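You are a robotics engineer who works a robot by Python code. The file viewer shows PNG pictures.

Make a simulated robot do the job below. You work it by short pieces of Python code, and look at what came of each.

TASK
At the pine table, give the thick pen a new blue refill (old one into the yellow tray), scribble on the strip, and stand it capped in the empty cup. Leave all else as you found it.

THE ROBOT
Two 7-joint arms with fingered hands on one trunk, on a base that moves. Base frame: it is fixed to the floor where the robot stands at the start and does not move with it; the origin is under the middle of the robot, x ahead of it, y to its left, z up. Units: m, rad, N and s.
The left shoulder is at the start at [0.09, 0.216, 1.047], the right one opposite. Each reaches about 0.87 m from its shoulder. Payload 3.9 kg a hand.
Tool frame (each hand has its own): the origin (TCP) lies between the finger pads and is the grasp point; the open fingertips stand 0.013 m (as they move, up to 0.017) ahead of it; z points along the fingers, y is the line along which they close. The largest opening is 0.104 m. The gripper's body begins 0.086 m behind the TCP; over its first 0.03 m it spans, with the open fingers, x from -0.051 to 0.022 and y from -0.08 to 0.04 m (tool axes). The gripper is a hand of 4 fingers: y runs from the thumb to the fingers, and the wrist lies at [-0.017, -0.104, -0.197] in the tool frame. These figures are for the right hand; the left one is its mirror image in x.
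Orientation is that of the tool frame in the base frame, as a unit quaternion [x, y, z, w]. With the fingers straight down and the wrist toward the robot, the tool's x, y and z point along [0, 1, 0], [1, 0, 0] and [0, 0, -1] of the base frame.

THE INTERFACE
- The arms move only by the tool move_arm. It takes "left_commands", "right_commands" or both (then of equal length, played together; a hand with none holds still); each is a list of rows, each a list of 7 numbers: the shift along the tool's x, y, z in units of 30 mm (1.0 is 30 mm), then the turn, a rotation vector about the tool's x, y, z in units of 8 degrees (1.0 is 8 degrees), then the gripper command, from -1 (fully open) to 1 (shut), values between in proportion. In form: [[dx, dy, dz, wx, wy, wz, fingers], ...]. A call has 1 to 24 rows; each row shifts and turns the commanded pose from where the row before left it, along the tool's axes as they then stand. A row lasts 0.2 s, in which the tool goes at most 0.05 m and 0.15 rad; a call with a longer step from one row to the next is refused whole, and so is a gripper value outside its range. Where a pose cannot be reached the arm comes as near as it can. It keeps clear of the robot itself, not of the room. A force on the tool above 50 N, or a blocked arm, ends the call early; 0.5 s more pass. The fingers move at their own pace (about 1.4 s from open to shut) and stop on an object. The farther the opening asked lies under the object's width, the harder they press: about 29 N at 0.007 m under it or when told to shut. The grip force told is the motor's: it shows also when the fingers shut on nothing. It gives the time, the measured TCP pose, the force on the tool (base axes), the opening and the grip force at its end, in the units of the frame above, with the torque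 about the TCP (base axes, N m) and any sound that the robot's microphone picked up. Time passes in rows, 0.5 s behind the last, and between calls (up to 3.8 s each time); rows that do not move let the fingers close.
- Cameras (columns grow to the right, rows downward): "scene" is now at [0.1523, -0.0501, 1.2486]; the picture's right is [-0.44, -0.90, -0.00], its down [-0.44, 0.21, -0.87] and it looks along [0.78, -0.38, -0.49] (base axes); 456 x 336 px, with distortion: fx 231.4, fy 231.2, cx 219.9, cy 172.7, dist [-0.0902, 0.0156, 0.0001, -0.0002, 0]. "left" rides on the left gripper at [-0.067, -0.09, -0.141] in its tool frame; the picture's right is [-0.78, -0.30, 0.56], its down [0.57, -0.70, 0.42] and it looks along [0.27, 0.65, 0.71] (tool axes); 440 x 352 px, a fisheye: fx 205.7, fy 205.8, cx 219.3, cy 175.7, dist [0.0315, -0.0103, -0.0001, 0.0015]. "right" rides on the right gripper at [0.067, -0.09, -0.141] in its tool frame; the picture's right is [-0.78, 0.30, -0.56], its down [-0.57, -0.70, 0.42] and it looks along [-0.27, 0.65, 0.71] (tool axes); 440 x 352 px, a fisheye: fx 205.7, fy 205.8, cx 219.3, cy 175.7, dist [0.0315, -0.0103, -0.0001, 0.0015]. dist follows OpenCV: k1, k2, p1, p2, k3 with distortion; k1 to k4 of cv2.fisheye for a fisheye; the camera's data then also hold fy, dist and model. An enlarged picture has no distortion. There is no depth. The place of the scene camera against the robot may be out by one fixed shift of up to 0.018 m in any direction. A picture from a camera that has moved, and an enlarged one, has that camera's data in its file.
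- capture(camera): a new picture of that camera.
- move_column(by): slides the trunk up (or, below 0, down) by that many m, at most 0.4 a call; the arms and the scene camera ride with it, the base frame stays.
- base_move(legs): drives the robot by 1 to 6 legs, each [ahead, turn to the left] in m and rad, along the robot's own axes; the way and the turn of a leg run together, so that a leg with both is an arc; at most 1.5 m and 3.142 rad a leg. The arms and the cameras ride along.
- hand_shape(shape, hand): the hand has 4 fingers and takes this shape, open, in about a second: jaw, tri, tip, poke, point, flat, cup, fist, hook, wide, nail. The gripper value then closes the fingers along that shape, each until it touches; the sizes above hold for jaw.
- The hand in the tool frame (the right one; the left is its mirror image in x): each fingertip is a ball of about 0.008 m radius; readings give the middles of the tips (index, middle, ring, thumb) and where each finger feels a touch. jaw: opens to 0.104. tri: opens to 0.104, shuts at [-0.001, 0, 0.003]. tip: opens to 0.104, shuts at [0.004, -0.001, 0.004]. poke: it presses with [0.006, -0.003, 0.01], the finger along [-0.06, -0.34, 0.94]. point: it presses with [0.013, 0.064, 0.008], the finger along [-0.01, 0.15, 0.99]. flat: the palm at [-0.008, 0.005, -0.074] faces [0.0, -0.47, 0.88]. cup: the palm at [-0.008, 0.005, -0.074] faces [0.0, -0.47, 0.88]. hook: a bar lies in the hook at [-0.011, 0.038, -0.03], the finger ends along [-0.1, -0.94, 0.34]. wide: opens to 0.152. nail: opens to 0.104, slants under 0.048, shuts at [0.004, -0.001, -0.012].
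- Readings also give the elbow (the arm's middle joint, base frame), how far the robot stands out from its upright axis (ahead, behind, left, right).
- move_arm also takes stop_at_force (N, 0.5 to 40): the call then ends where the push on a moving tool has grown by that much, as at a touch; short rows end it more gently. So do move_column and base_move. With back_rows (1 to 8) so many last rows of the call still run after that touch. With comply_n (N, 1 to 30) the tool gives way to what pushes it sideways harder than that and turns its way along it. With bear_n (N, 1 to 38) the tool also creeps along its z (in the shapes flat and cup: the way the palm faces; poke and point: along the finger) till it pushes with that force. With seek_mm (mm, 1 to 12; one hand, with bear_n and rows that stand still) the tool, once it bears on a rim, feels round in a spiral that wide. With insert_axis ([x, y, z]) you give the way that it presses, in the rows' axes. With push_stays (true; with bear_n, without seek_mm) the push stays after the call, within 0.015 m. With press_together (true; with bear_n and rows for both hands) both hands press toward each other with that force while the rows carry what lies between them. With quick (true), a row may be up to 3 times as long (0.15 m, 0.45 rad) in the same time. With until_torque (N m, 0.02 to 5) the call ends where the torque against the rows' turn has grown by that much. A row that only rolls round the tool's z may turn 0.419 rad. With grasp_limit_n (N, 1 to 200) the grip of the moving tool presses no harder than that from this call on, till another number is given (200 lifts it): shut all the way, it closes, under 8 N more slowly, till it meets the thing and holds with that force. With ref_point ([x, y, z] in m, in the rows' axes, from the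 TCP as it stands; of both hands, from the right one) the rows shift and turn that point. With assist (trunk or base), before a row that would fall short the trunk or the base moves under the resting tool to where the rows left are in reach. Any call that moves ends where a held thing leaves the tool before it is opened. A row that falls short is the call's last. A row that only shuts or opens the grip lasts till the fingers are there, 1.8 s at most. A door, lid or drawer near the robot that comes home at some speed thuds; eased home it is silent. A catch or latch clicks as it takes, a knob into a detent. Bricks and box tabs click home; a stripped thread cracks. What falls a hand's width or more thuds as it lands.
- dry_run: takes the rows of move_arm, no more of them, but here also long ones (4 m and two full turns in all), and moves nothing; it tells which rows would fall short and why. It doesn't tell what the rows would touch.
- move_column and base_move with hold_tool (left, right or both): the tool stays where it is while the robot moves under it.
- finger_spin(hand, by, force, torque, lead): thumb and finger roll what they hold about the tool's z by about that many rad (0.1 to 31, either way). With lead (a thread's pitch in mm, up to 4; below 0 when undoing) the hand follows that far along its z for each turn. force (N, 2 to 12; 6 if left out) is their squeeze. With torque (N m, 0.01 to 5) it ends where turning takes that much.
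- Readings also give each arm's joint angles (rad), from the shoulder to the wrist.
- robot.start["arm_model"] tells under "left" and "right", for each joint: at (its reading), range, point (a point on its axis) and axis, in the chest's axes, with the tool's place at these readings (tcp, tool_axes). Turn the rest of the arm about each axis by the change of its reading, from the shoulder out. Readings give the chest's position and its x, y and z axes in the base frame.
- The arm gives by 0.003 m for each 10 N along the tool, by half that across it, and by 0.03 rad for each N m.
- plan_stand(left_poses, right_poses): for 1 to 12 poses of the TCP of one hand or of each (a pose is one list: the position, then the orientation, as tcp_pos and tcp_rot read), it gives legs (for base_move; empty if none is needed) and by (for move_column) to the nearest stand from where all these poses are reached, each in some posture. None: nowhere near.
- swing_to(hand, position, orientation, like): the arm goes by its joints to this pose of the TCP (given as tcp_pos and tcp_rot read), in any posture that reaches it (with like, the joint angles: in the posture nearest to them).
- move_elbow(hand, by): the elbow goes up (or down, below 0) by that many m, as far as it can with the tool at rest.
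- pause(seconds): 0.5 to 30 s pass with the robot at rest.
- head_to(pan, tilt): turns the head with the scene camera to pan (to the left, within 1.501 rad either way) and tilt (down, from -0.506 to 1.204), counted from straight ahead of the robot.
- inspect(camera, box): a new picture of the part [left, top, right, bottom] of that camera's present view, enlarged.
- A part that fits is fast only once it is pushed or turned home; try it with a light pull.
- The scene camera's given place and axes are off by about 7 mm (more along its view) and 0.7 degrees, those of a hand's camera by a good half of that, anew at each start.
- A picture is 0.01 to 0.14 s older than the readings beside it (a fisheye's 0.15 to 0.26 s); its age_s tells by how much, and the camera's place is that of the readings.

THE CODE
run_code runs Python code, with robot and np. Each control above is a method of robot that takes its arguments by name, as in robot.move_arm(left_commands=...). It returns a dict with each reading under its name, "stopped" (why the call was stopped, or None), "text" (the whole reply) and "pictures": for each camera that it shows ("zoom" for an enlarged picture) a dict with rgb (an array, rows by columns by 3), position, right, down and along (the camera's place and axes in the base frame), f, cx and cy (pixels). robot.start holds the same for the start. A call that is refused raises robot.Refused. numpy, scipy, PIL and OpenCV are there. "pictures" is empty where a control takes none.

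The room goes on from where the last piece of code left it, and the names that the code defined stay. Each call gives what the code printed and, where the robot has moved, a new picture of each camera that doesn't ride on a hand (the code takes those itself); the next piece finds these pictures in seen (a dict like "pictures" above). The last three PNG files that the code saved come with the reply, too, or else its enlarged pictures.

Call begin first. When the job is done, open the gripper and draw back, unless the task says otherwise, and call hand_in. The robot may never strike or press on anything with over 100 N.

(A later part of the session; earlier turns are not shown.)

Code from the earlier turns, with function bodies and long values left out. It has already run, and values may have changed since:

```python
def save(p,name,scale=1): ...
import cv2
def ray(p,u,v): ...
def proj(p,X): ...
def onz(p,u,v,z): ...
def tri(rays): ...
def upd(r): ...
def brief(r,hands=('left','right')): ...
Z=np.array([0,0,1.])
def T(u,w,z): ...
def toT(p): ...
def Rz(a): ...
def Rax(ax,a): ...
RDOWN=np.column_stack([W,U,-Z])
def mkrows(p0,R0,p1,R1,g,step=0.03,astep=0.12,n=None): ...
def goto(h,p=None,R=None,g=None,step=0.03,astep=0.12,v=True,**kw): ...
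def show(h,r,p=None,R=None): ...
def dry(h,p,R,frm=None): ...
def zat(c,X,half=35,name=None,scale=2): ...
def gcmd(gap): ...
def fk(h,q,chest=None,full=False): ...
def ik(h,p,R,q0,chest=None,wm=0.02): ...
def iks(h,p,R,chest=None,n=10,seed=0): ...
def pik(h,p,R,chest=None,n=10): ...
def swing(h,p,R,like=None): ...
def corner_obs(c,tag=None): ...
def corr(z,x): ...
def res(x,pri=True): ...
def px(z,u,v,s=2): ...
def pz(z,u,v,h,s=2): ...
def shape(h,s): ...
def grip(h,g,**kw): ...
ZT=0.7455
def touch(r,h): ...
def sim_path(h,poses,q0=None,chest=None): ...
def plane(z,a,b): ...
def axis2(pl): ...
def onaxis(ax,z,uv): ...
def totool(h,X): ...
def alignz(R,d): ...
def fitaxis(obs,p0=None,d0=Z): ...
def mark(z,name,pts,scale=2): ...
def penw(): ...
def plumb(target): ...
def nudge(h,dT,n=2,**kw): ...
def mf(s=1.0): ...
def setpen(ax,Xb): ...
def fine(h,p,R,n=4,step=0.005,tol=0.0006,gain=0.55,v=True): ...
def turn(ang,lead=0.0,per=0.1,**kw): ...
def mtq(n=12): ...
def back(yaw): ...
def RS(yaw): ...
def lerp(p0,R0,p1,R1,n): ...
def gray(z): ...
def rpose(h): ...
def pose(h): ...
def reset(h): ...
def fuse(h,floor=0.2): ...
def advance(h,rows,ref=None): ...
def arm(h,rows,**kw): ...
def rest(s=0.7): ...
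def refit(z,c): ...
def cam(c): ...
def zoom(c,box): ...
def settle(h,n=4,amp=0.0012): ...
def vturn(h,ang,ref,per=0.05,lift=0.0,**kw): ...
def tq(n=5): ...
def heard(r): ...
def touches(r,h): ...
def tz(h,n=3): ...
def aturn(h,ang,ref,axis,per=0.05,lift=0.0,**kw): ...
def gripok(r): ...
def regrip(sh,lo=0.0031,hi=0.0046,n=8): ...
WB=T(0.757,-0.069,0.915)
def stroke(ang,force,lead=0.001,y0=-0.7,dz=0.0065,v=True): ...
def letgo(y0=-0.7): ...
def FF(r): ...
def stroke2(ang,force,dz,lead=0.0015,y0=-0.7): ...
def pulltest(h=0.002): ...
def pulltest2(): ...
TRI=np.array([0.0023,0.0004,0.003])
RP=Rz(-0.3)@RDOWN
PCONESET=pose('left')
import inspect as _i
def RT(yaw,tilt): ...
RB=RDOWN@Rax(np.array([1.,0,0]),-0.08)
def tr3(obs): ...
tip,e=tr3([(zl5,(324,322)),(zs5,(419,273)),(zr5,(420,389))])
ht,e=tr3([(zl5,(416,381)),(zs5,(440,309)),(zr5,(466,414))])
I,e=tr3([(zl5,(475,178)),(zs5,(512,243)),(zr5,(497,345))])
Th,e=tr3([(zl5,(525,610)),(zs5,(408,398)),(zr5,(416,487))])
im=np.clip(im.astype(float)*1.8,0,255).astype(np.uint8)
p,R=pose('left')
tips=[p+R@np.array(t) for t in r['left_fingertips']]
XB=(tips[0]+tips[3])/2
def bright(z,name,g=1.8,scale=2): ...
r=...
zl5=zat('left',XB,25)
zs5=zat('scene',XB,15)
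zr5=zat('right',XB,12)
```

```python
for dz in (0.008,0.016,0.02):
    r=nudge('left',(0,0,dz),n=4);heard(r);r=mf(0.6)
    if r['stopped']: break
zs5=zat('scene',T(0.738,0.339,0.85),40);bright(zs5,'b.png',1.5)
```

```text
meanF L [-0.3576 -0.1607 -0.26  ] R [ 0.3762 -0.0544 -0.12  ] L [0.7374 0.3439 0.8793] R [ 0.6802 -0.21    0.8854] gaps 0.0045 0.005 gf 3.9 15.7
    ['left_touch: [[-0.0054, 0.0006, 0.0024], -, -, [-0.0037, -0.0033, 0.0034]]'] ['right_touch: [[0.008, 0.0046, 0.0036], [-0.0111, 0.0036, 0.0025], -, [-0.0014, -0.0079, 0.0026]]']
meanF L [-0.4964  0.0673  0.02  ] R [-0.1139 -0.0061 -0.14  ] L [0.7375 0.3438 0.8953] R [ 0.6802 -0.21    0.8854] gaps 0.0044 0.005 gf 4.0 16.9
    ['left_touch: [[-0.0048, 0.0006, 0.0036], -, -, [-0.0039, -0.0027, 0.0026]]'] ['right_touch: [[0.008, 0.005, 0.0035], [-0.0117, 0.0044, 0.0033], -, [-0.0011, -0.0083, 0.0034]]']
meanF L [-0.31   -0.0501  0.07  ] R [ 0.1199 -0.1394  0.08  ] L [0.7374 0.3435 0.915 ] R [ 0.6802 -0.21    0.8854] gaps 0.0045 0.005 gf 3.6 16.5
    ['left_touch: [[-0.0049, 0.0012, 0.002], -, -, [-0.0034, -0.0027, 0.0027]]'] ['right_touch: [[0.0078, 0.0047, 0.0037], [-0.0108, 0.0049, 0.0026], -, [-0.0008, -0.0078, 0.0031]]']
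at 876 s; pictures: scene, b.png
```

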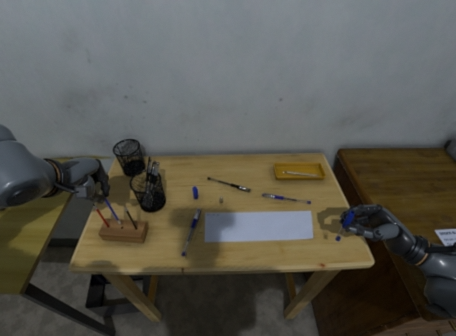

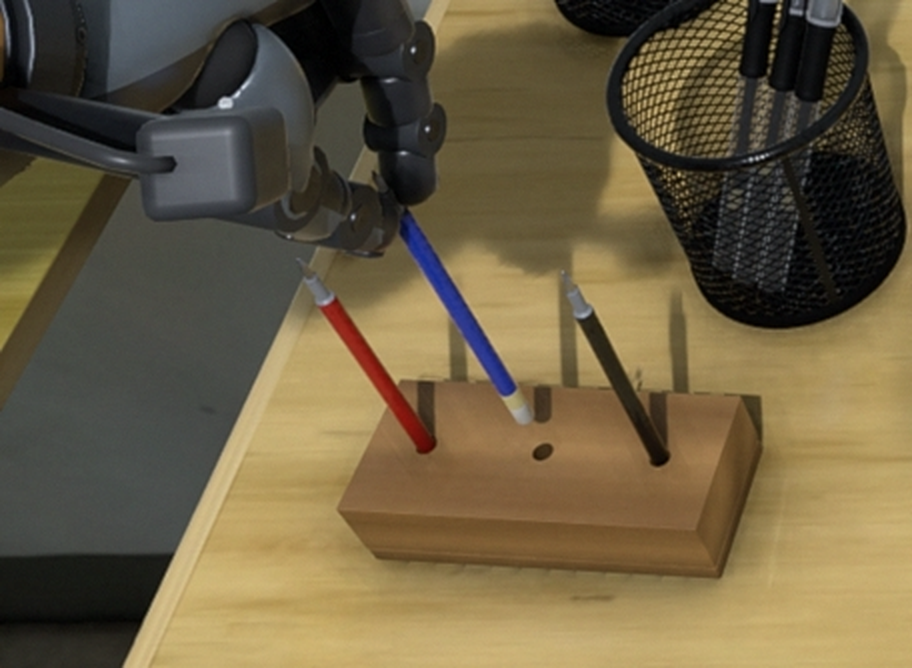

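```python
p,R=pose('left')
goto('left',p+Z*0.115,R,step=0.015)
RI=Rz(-0.7)@RB
goto('left',T(0.75,0.15,1.05),Rz(-0.2)@RB,step=0.02,astep=0.06)
r=goto('left',T(0.76,-0.064,1.065),RI,step=0.02,astep=0.06);print(r['left_joint angles'])
pp,RR=plumb(WB)
r=goto('right',pp,RR,step=0.015);print(r['right_joint angles'])
settle('right',2);settle('left',2);mf(0.7)
b,d=penw();print(toT(b),toT(d))
zl=zat('left',b+d*0.016,25,'a.png');zr=zat('right',b+d*0.018,40,'b.png');zs=zat('scene',b+d*0.016,20,'c.png')
```

```text
left T=[0.7374 0.3435 1.03  ] F=[0.032  0.2213 0.6   ] tq=[ 0.0031 -0.0095 -0.01  ] gap=0.0045 gf=4.1 err=[-0.  0.  0.]mm 0.000rad stopped: None
    ["left joints allow a turn about the tool's z of: [0.175, -5.76]", 'left_touch: [[-0.0053, 0.0005, 0.0026], -, -, [-0.0037, -0.003, 0.0033]]']
left T=[0.75 0.15 1.05] F=[-0.2213  0.032  -0.6   ] tq=[ 0.0126 -0.0063  0.01  ] gap=0.0045 gf=3.7 err=[ 0. -0.  0.]mm 0.000rad stopped: None
    ["left joints allow a turn about the tool's z of: [0.524, -5.585]", 'left_touch: [[-0.0054, 0.0008, 0.0032], -, -, [-0.0032, -0.003, 0.003]]']
left T=[ 0.76  -0.064  1.065] F=[0.0635 0.1264 0.5   ] tq=[-0.0222 -0.0284 -0.02  ] gap=0.0044 gf=4.5 err=[-0. -0. -0.]mm 0.000rad stopped: None
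    ["left joints allow a turn about the tool's z of: [0.349, -2.094]", 'left_touch: [[-0.0053, 0.0008, 0.0037], -, -, [-0.0043, -0.0016, 0.0029]]']
[1.854, 0.789, -1.344, 1.665, -1.62, 1.007, -2.443]
right T=[ 0.7603 -0.0735  0.8828] F=[-0.0949 -0.0315 -0.3   ] tq=[ 0.0063  0.0126 -0.01  ] gap=0.0052 gf=16.3 err=[-0. -0.  0.]mm 0.000rad stopped: None
    ["right joints allow a turn about the tool's z of: [0.873, -2.094]", 'right_touch: [[0.0081, 0.005, 0.0037], [-0.0112, 0.0036, 0.0027], -, [-0.0001, -0.0072, 0.0021]]']
[0.307, 1.295, -1.061, 1.967, 0.822, 0.641, 1.728]
meanF L [0.1202 0.0188 0.08  ] R [ 0.1679  0.161  -0.17  ] L [ 0.7602 -0.0635  1.0651] R [ 0.7605 -0.0736  0.8827] gaps 0.0045 0.0053 gf 4.5 15.7
    ['left_touch: [[-0.0047, 0.001, 0.0036], -, -, [-0.0035, -0.0024, 0.0022]]'] ['right_touch: [[0.0075, 0.0053, 0.0044], [-0.0109, 0.0044, 0.0034], -, [-0.0008, -0.0072, 0.0032]]']
[ 0.7572 -0.069   0.9149] [0.0004 0.0014 1.    ]
at 891 s; pictures: scene, a.png, b.png, c.png
```

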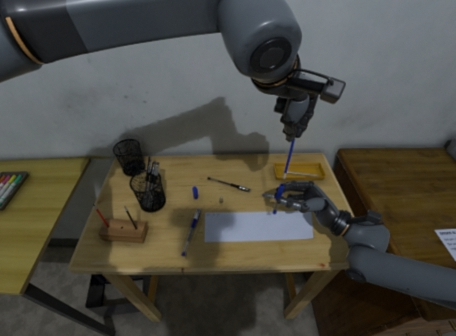

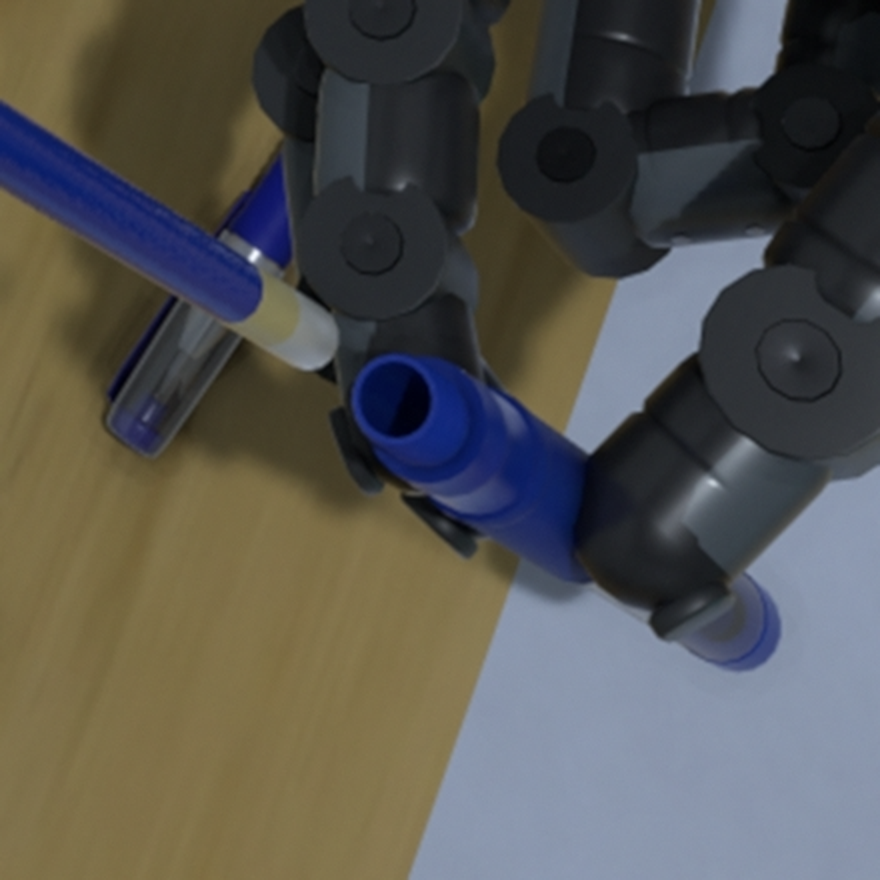

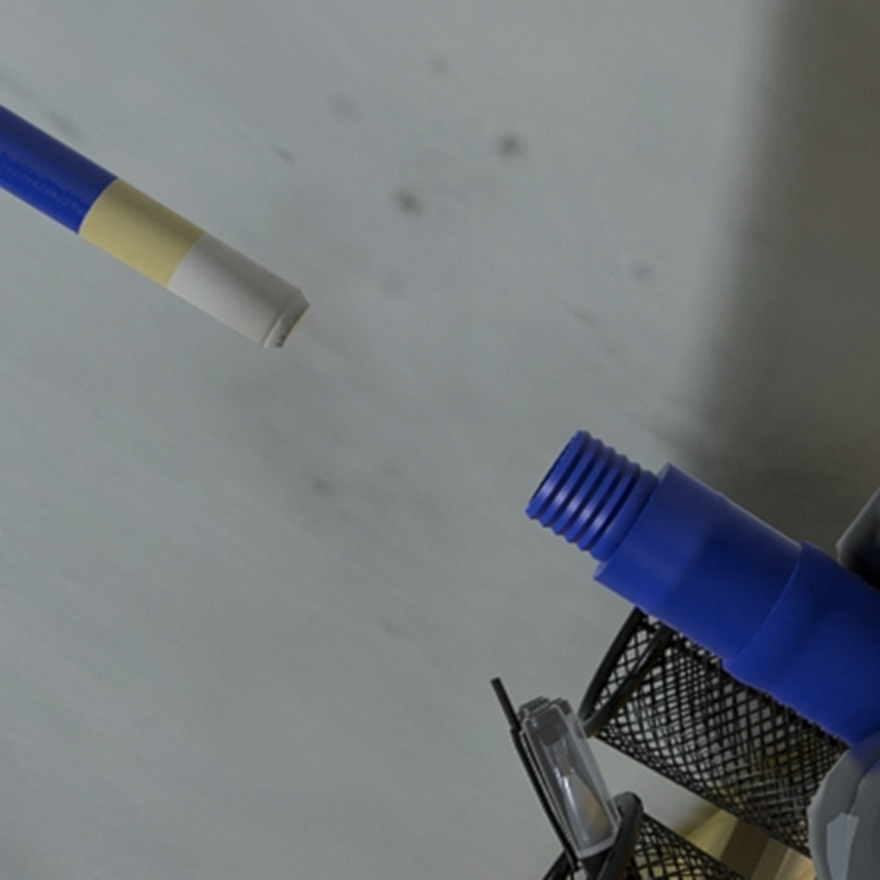

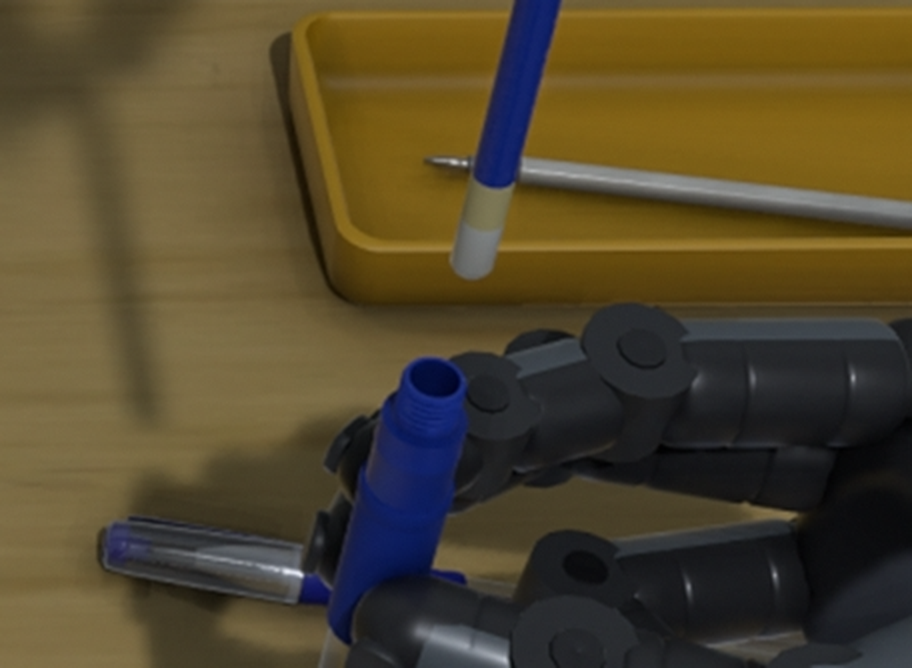

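```python
Xt,e=tr3([(zl,(308,341)),(zr,(290,324)),(zs,(472,263))]);print('tail',toT(Xt),e)
Xo,e=tr3([(zl,(394,399)),(zr,(555,472)),(zs,(434,379))]);print('bore',toT(Xo),e)
Xt2,e=tr3([(zl,(308,341)),(zr,(290,324))]);Xo2,e=tr3([(zl,(394,399)),(zr,(555,472))])
print(toT(Xo-Xt)*1000,toT(Xo2-Xt2)*1000)
dv=toT(Xo-Xt)
nudge('left',(dv[0],dv[1],dv[2]+0.003),n=5);rest(0.8)
zl=zat('left',Xo,12,'a.png');zr=zat('right',Xo,20,'b.png');zs=zat('scene',Xo,10,'c.png')
```

```text
tail [ 0.7573 -0.0684  0.9488] [1.7 0.8 2.1]
bore [ 0.7591 -0.0683  0.924 ] [1.9 0.8 2.2]
[  1.7584   0.1646 -24.8066] [  1.7132  -0.0051 -24.7217]
at 893 s; pictures: scene, a.png, b.png, c.png
```

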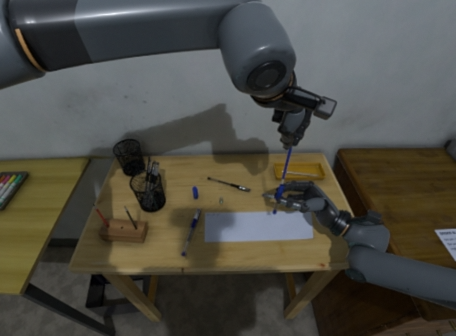

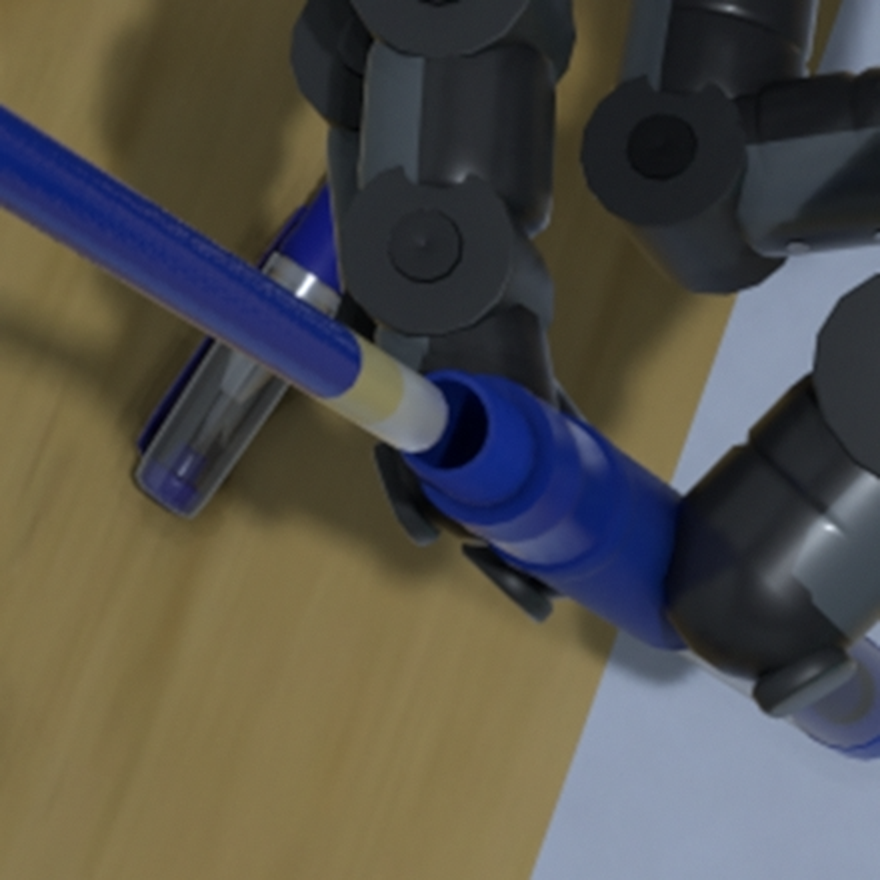

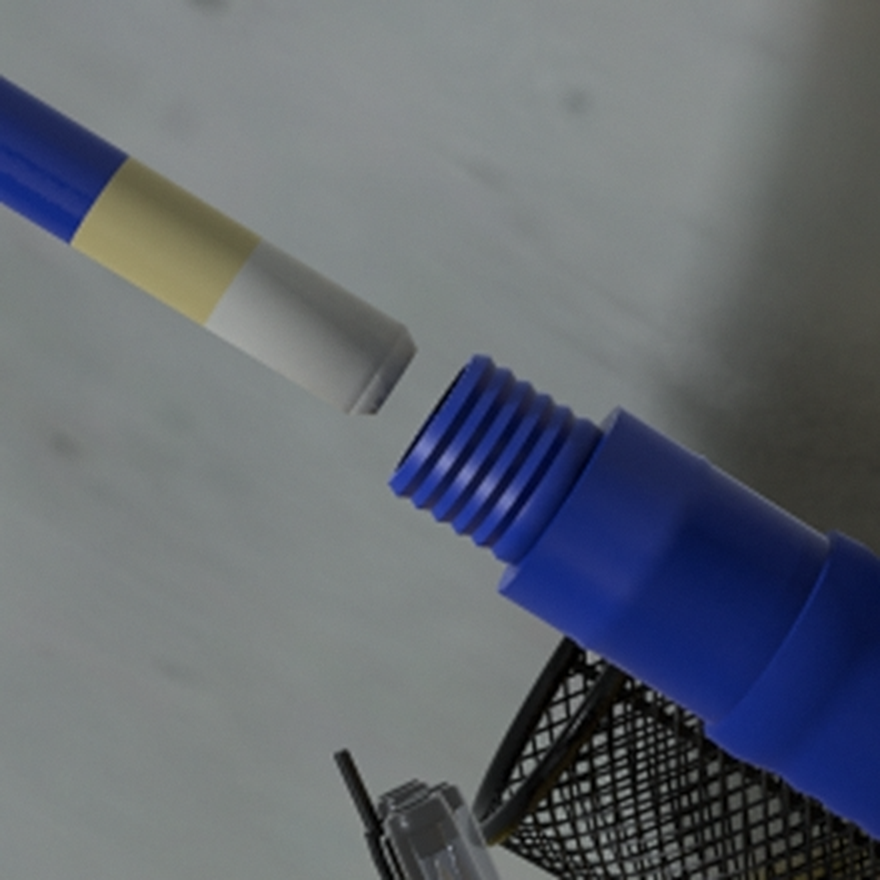

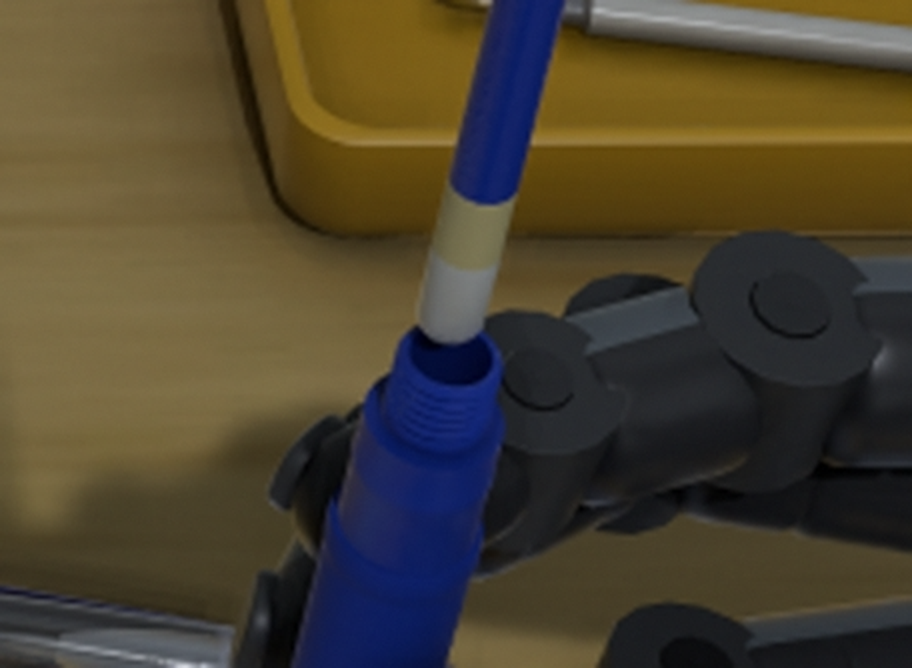

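```python
Xt,e=tr3([(zl,(414,417)),(zr,(393,380)),(zs,(452,322))]);Xo,e=tr3([(zl,(443,425)),(zr,(433,420)),(zs,(450,357))])
dv=toT(Xo-Xt);print(dv*1000)
nudge('left',(dv[0],dv[1],0),n=1);rest(0.6)
r=nudge('left',(0,0,-0.007),n=5,stop_at_force=1.5);heard(r);mf(0.7)
zl=zat('left',Xo,12,'a.png');zr=zat('right',Xo,20,'b.png')
```

```text
[-1.029  -0.3623 -3.0007]
meanF L [ 0.1518 -0.0129  0.14  ] R [ 0.0096  0.0664 -0.59  ] L [ 0.7609 -0.0636  1.037 ] R [ 0.7605 -0.0736  0.8827] gaps 0.0045 0.0053 gf 4.1 15.9
    ['left_touch: [[-0.005, 0.0015, 0.0037], -, -, [-0.0039, -0.0019, 0.0027]]'] ['right_touch: [[0.0077, 0.0052, 0.0039], [-0.0114, 0.0041, 0.0025], -, [-0.0009, -0.0071, 0.0027]]']
at 896 s; pictures: scene, a.png, b.png
```

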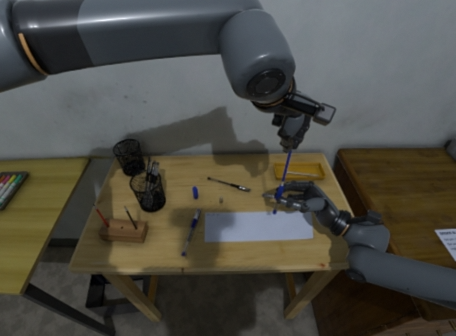

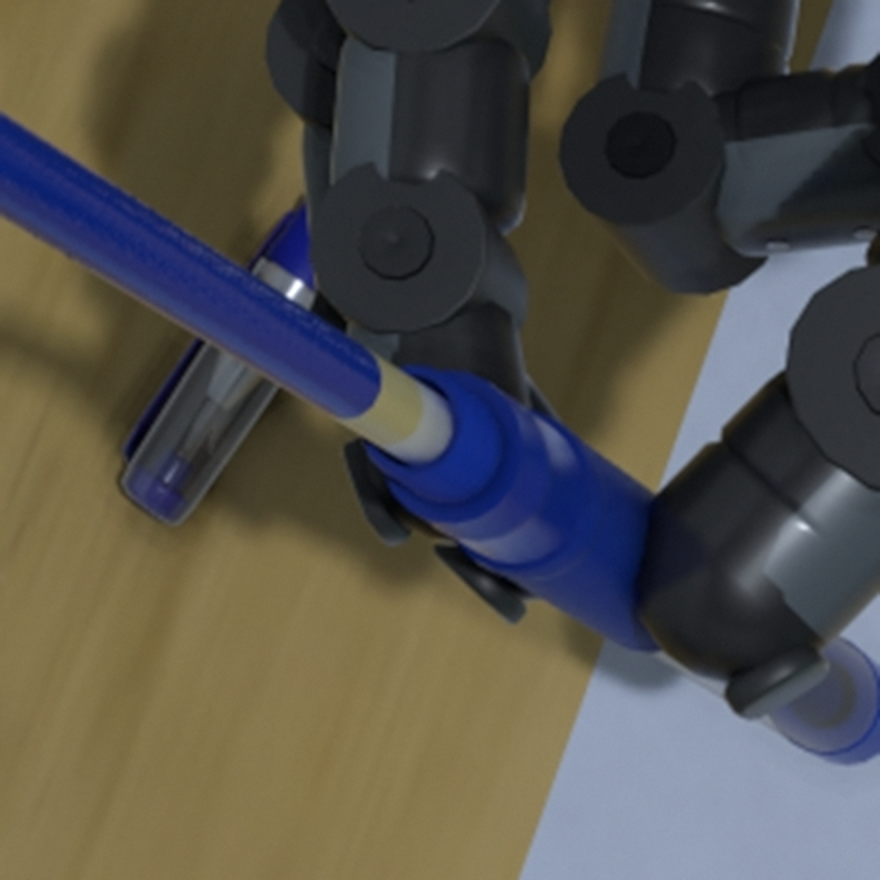

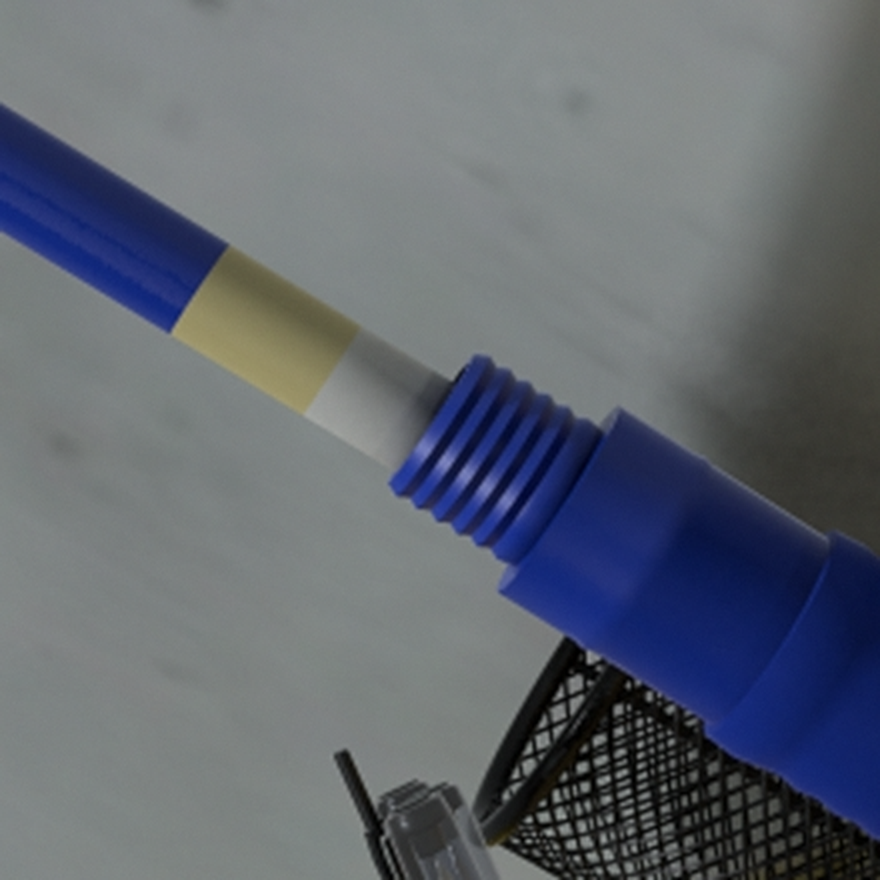

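```python
for dT in [(0.0008,-0.0003,-0.02),(0.0008,-0.0003,-0.025),(0.0004,0,-0.025),(0,0,-0.02)]:
    r=nudge('left',dT,n=6,stop_at_force=2);heard(r);st=r['stopped'];r=mf(0.7)
    if st: break
    F=FF(r)
    if np.linalg.norm(F[:2])>0.3:
        mv=np.clip(F[:2]*0.0012,-0.001,0.001);nudge('left',(mv[0],mv[1],0),n=1);rest(0.5)
zl=zat('left',Xo,30,'a.png');zr=zat('right',Xo+Z*0.01,40,'b.png')
```

```text
meanF L [ 0.3254 -0.1871  0.01  ] R [-0.0821  0.0571 -0.06  ] L [ 0.7617 -0.0639  1.0173] R [ 0.7605 -0.0736  0.8827] gaps 0.0047 0.0052 gf 4.1 15.9
    ['left_touch: [[-0.0058, 0.001, 0.0029], -, -, [-0.004, -0.0017, 0.003]]'] ['right_touch: [[0.0075, 0.0058, 0.0043], [-0.011, 0.0034, 0.0032], -, [0.0005, -0.0076, 0.004]]']
meanF L [-0.1208 -0.335   0.09  ] R [-0.5814  0.2603  0.02  ] L [ 0.7626 -0.0641  0.9925] R [ 0.7605 -0.0736  0.8827] gaps 0.004 0.0052 gf 4.5 16.0
    ['left_touch: [[-0.0047, 0.0013, 0.003], -, -, [-0.0027, -0.002, 0.0033]]'] ['right_touch: [[0.0078, 0.0045, 0.0043], [-0.0106, 0.004, 0.0025], -, [0.0002, -0.0089, 0.0032]]']
meanF L [-0.3231 -0.3283 -0.07  ] R [-0.1139 -0.0377 -0.22  ] L [ 0.7634 -0.0642  0.9673] R [ 0.7605 -0.0736  0.8827] gaps 0.004 0.0057 gf 4.4 16.1
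    ['left_touch: [[-0.005, 0.0007, 0.0026], -, -, [-0.0048, -0.0018, 0.0038]]'] ['right_touch: [[0.0082, 0.004, 0.0039], [-0.0109, 0.0037, 0.002], -, [-0.0012, -0.0077, 0.0029]]']
meanF L [-0.4337 -0.2491  0.07  ] R [ 0.313  -0.0227 -0.45  ] L [ 0.7638 -0.0641  0.9473] R [ 0.7605 -0.0736  0.8827] gaps 0.004 0.0057 gf 3.8 15.6
    ['left_touch: [[-0.0053, 0.0022, 0.0033], -, -, [-0.0038, -0.0022, 0.0027]]'] ['right_touch: [[0.0081, 0.0045, 0.0038], [-0.0112, 0.0052, 0.0026], -, [0.0003, -0.008, 0.003]]']
at 908 s; pictures: scene, a.png, b.png
```

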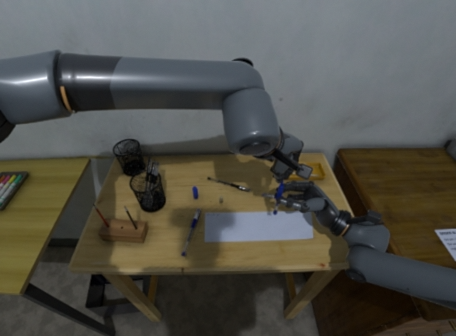

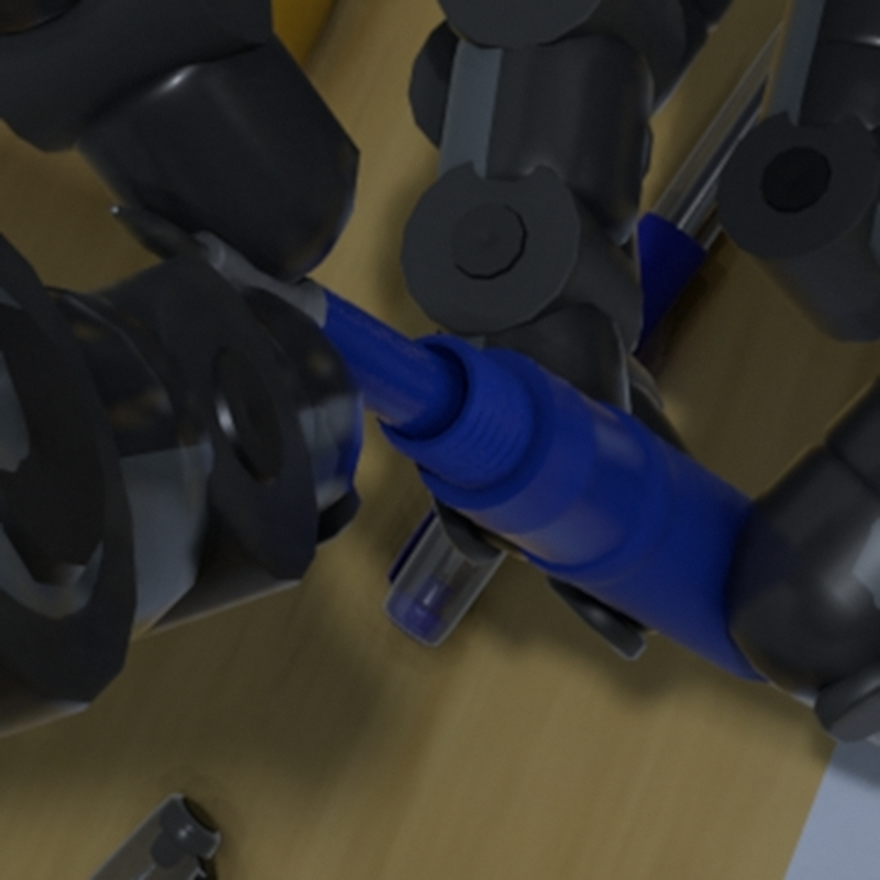

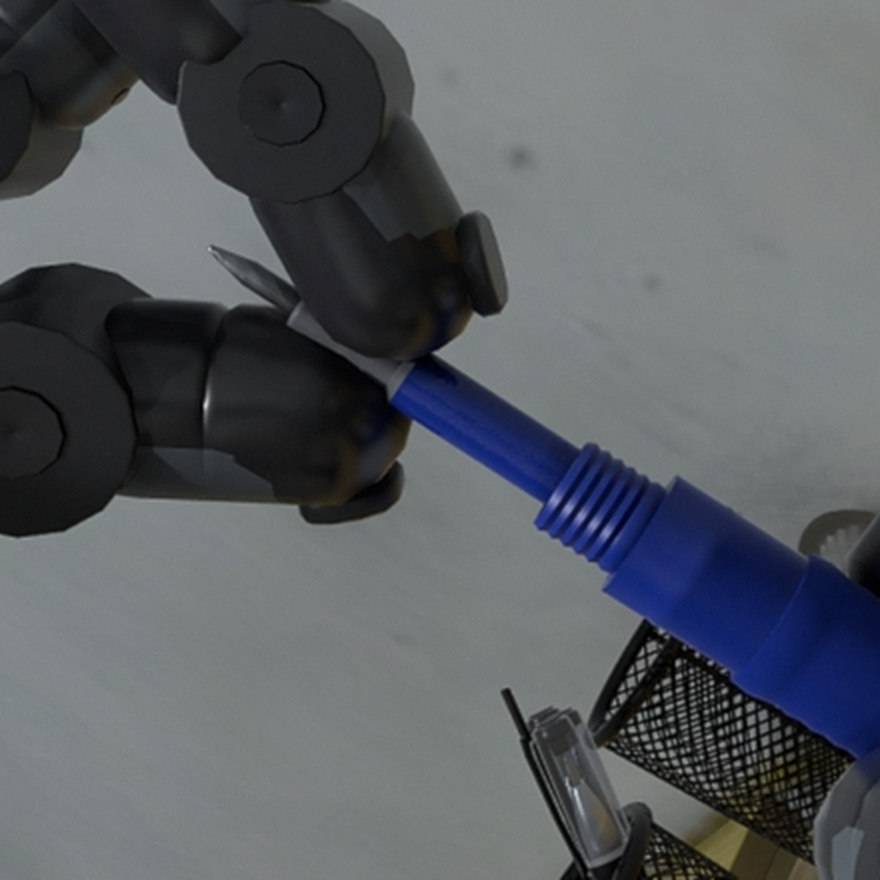

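```python
r=nudge('left',(-0.0008,-0.0003,-0.010),n=5,stop_at_force=2);heard(r);mf(0.6)
r=nudge('left',(0,0,-0.005),n=10,stop_at_force=1.5);heard(r);mf(0.7)
zl=zat('left',Xo,30,'a.png');zr=zat('right',Xo+Z*0.01,40,'b.png')
```

```text
meanF L [0.0321 0.2529 0.07  ] R [-0.1144 -0.2907 -0.47  ] L [ 0.7629 -0.0642  0.9372] R [ 0.7605 -0.0736  0.8827] gaps 0.0047 0.0057 gf 4.5 16.0
    ['left_touch: [[-0.0057, 0.0011, 0.003], -, -, [-0.0042, -0.0019, 0.0029]]'] ['right_touch: [[0.0085, 0.0057, 0.0031], [-0.0116, 0.0043, 0.0034], -, [-0.0006, -0.0075, 0.002]]']
meanF L [ 0.0189 -0.0253  1.21  ] R [ 0.2306 -0.1554 -1.12  ] L [ 0.763  -0.0642  0.9323] R [ 0.7605 -0.0736  0.8827] gaps 0.0048 0.0057 gf 3.5 16.2
    ['left_touch: [[-0.0048, 0.0007, 0.0034], -, -, [-0.0035, -0.0013, 0.0032]]'] ['right_touch: [[0.0075, 0.0056, 0.0042], [-0.011, 0.0032, 0.0026], -, [-0.0001, -0.0078, 0.0031]]']
at 913 s; pictures: scene, a.png, b.png
```

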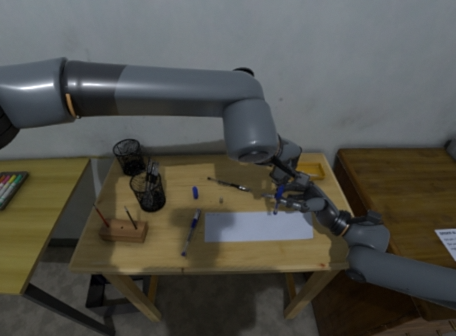

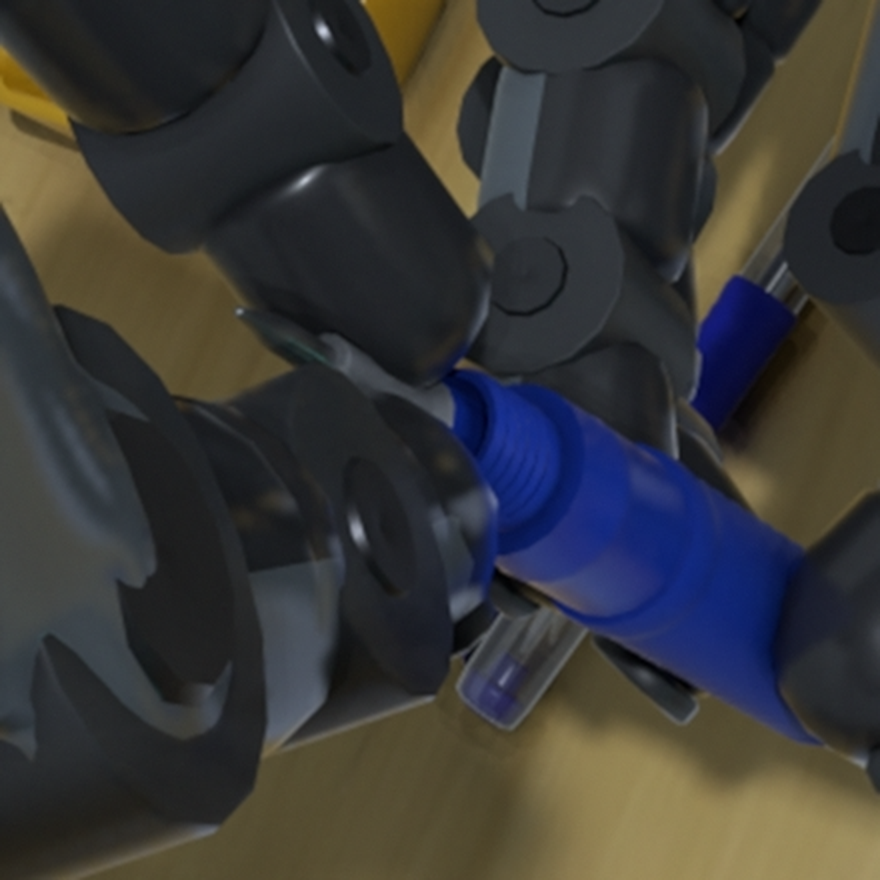

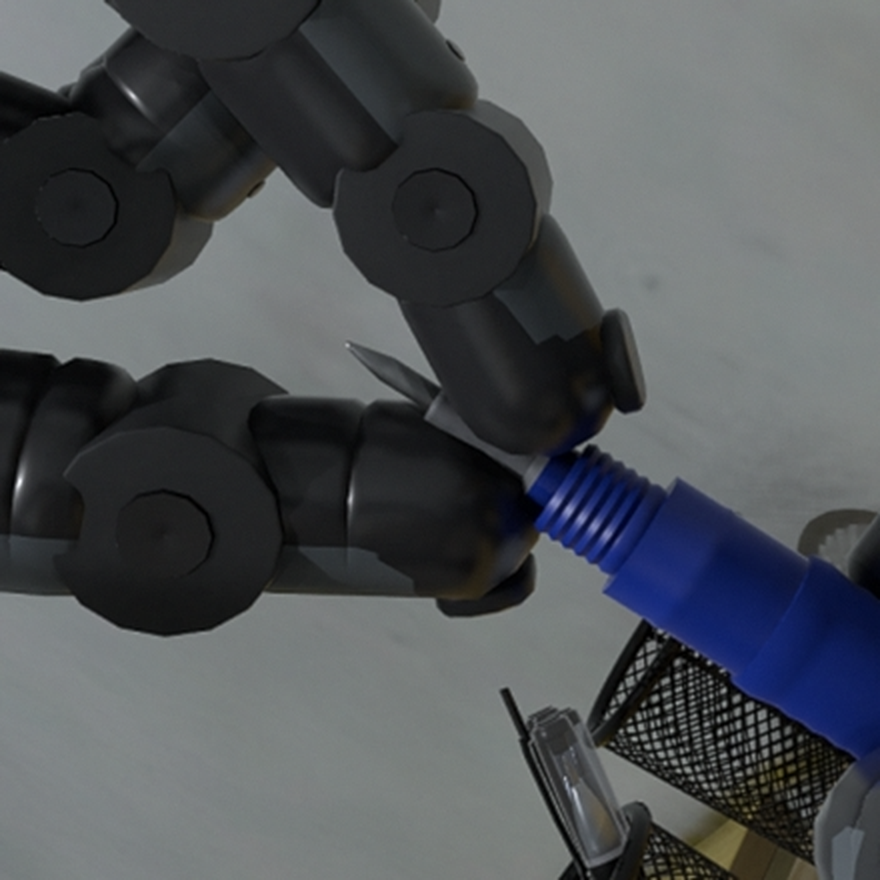

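```python
r=arm('left',[[0,0,0,0,0,0,gcmd(g)] for g in (0.006,0.011,0.016,0.022)]);heard(r);rest(0.6)
nudge('left',(0,0,0.035),n=4);r=mf(0.7)
zl=zat('left',Xo,30,'a.png');zr=zat('right',Xo+Z*0.002,40,'b.png');zs=zat('scene',Xo,15,'c.png')
```

```text
meanF L [ 0.2307 -0.0921 -0.22  ] R [-0.1103  0.2057 -0.2   ] L [ 0.7629 -0.0645  0.9676] R [ 0.7605 -0.0736  0.8827] gaps 0.0202 0.0055 gf 0.0 16.2
    [] ['right_touch: [[0.0077, 0.0041, 0.0038], [-0.0104, 0.0043, 0.003], -, [0.0, -0.0078, 0.0029]]']
at 917 s; pictures: scene, a.png, b.png, c.png
```

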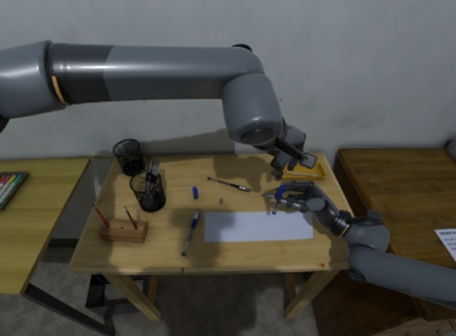

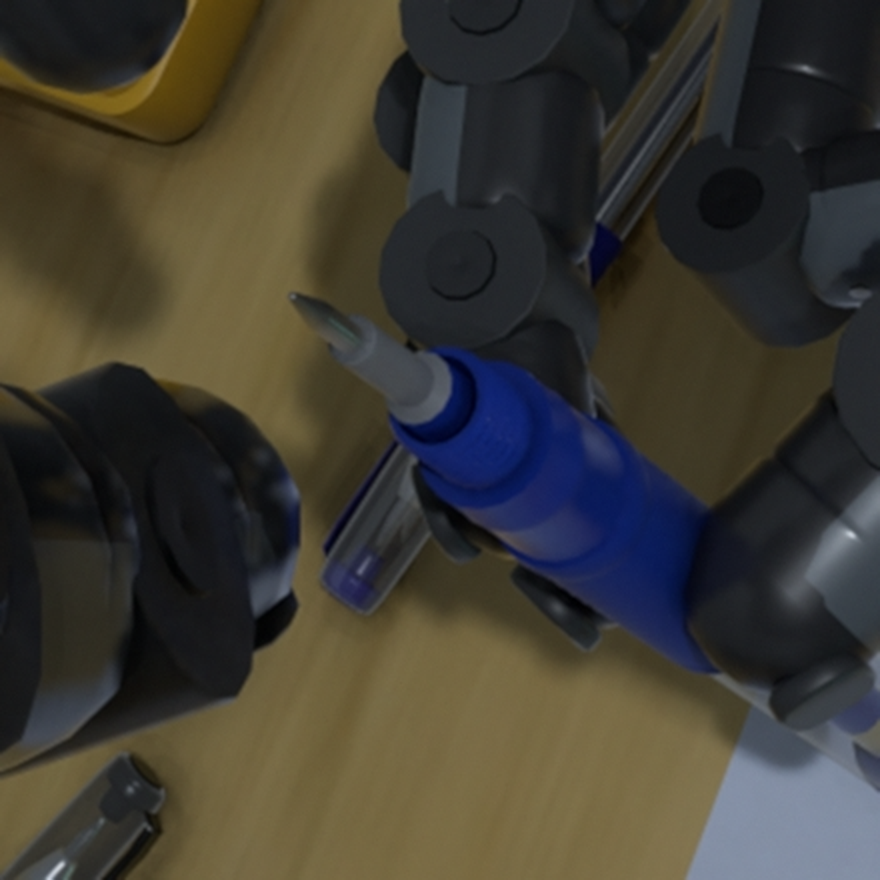

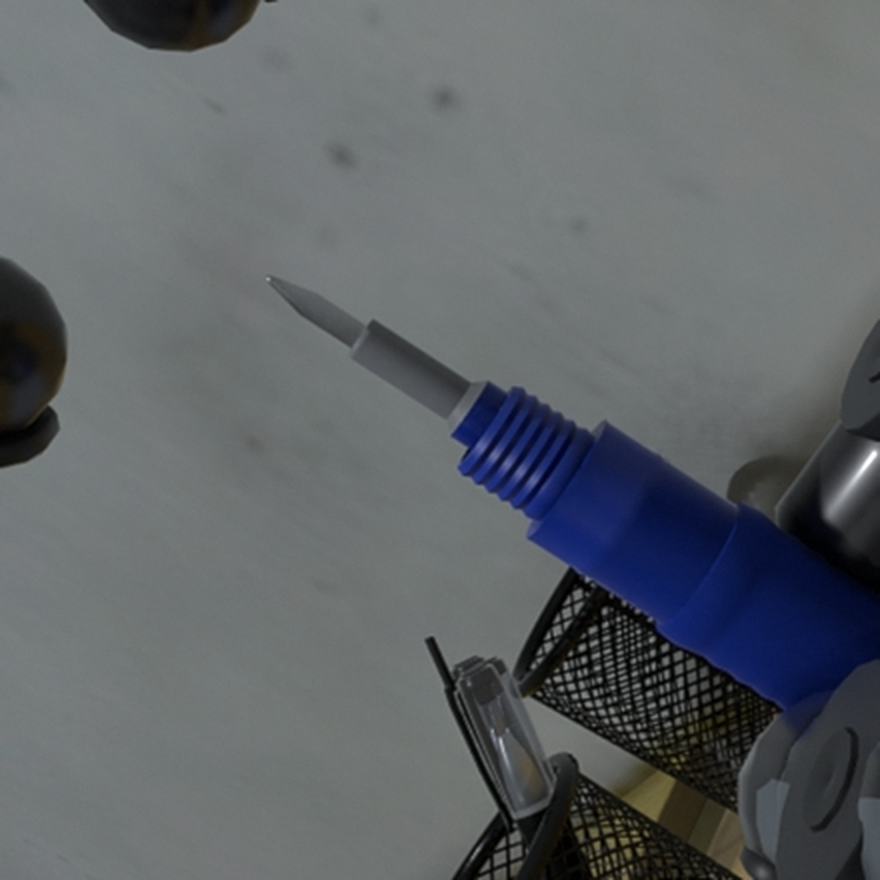

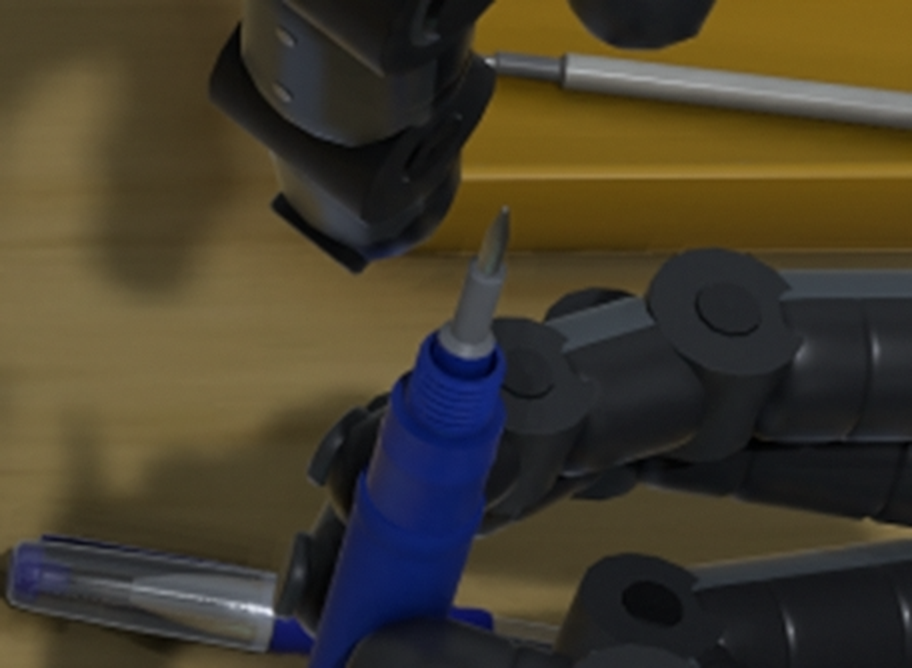

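```python
Xn,e=tr3([(zl,(292,295)),(zr,(267,277)),(zs,(506,207))]);print('needle',toT(Xn),e)
ax=(Xn,Z)
print('needle',toT(onaxis(ax,zr,(267,277))),'thread top',toT(onaxis(ax,zr,(487,428))),'base',toT(onaxis(ax,zr,(566,478))))
print('PCONESET',toT(PCONESET) if np.ndim(PCONESET)==1 else PCONESET, 'TRI',TRI)
print(toT(penw()[0]))
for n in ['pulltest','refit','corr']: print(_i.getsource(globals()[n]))
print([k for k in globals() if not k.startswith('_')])
```

```text
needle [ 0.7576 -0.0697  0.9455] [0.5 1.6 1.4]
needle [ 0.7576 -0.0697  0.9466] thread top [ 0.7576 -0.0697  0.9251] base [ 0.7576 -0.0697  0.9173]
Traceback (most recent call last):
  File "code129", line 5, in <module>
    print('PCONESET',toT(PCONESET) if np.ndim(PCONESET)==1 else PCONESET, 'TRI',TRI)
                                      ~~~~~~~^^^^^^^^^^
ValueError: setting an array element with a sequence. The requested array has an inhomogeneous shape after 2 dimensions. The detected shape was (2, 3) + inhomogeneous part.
at 917 s; pictures: none, as the robot has not moved
```

```python
print(toT(PCONESET[0]),TRI)
goto('left',T(0.78,0.0,0.99),Rz(-0.5)@RDOWN,step=0.02)
goto('left',T(0.845,0.066,0.90),RP,step=0.02)
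shape('left','tri');r=arm('left',[[0,0,0,0,0,0,gcmd(0.026)]],grasp_limit_n=7)
r=goto('left',PCONESET[0]+Z*0.04,PCONESET[1],step=0.02);settle('left',3);print(r['left_joint angles'])
XC=T(0.8483,0.0694,ZT+0.005)
r=rest(0.6);p,R=pose('left');tips=[p+R@np.array(t) for t in r['left_fingertips']]
zl=zat('left',XC+Z*0.02,35);mark(zl,'a.png',[XC-Z*0.005,XC+Z*0.0188])
zr=zat('right',XC+Z*0.02,35);mark(zr,'b.png',[XC-Z*0.005,XC+Z*0.0188])
```

```text
[0.8468 0.066  0.7581] [0.0023 0.0004 0.003 ]
left T=[0.78 0.   0.99] F=[-0.633  -0.3151 -0.5   ] tq=[-0.0158  0.0158  0.01  ] gap=0.0202 gf=0.0 err=[ 0.  0. -0.]mm 0.000rad stopped: None
    ["left joints allow a turn about the tool's z of: [0.349, -2.618]"]
left T=[0.845 0.066 0.9  ] F=[-0.1275 -0.569   0.7   ] tq=[0.0095 0.0031 0.    ] gap=0.0202 gf=0.0 err=[ 0. -0.  0.]mm 0.000rad stopped: None
    ["left joints allow a turn about the tool's z of: [0.349, -2.443]"]
left tri [[-0.0121, 0.058, 0.0023], [0.0108, 0.056, 0.0055], [0.0299, -0.0069, -0.0548], [-0.0005, -0.0595, 0.0007]] 0.1025
left T=[0.8468 0.066  0.7981] F=[-1.1705 -0.2826  0.    ] tq=[0.0253 0.0189 0.02  ] gap=0.0261 gf=0.1 err=[0. 0. 0.]mm 0.000rad stopped: None
    ["left joints allow a turn about the tool's z of: [0.349, -2.269]"]
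[1.511, 0.766, -1.656, 1.552, -2.089, 0.799, -2.051]
at 929 s; pictures: scene, a.png, b.png
```

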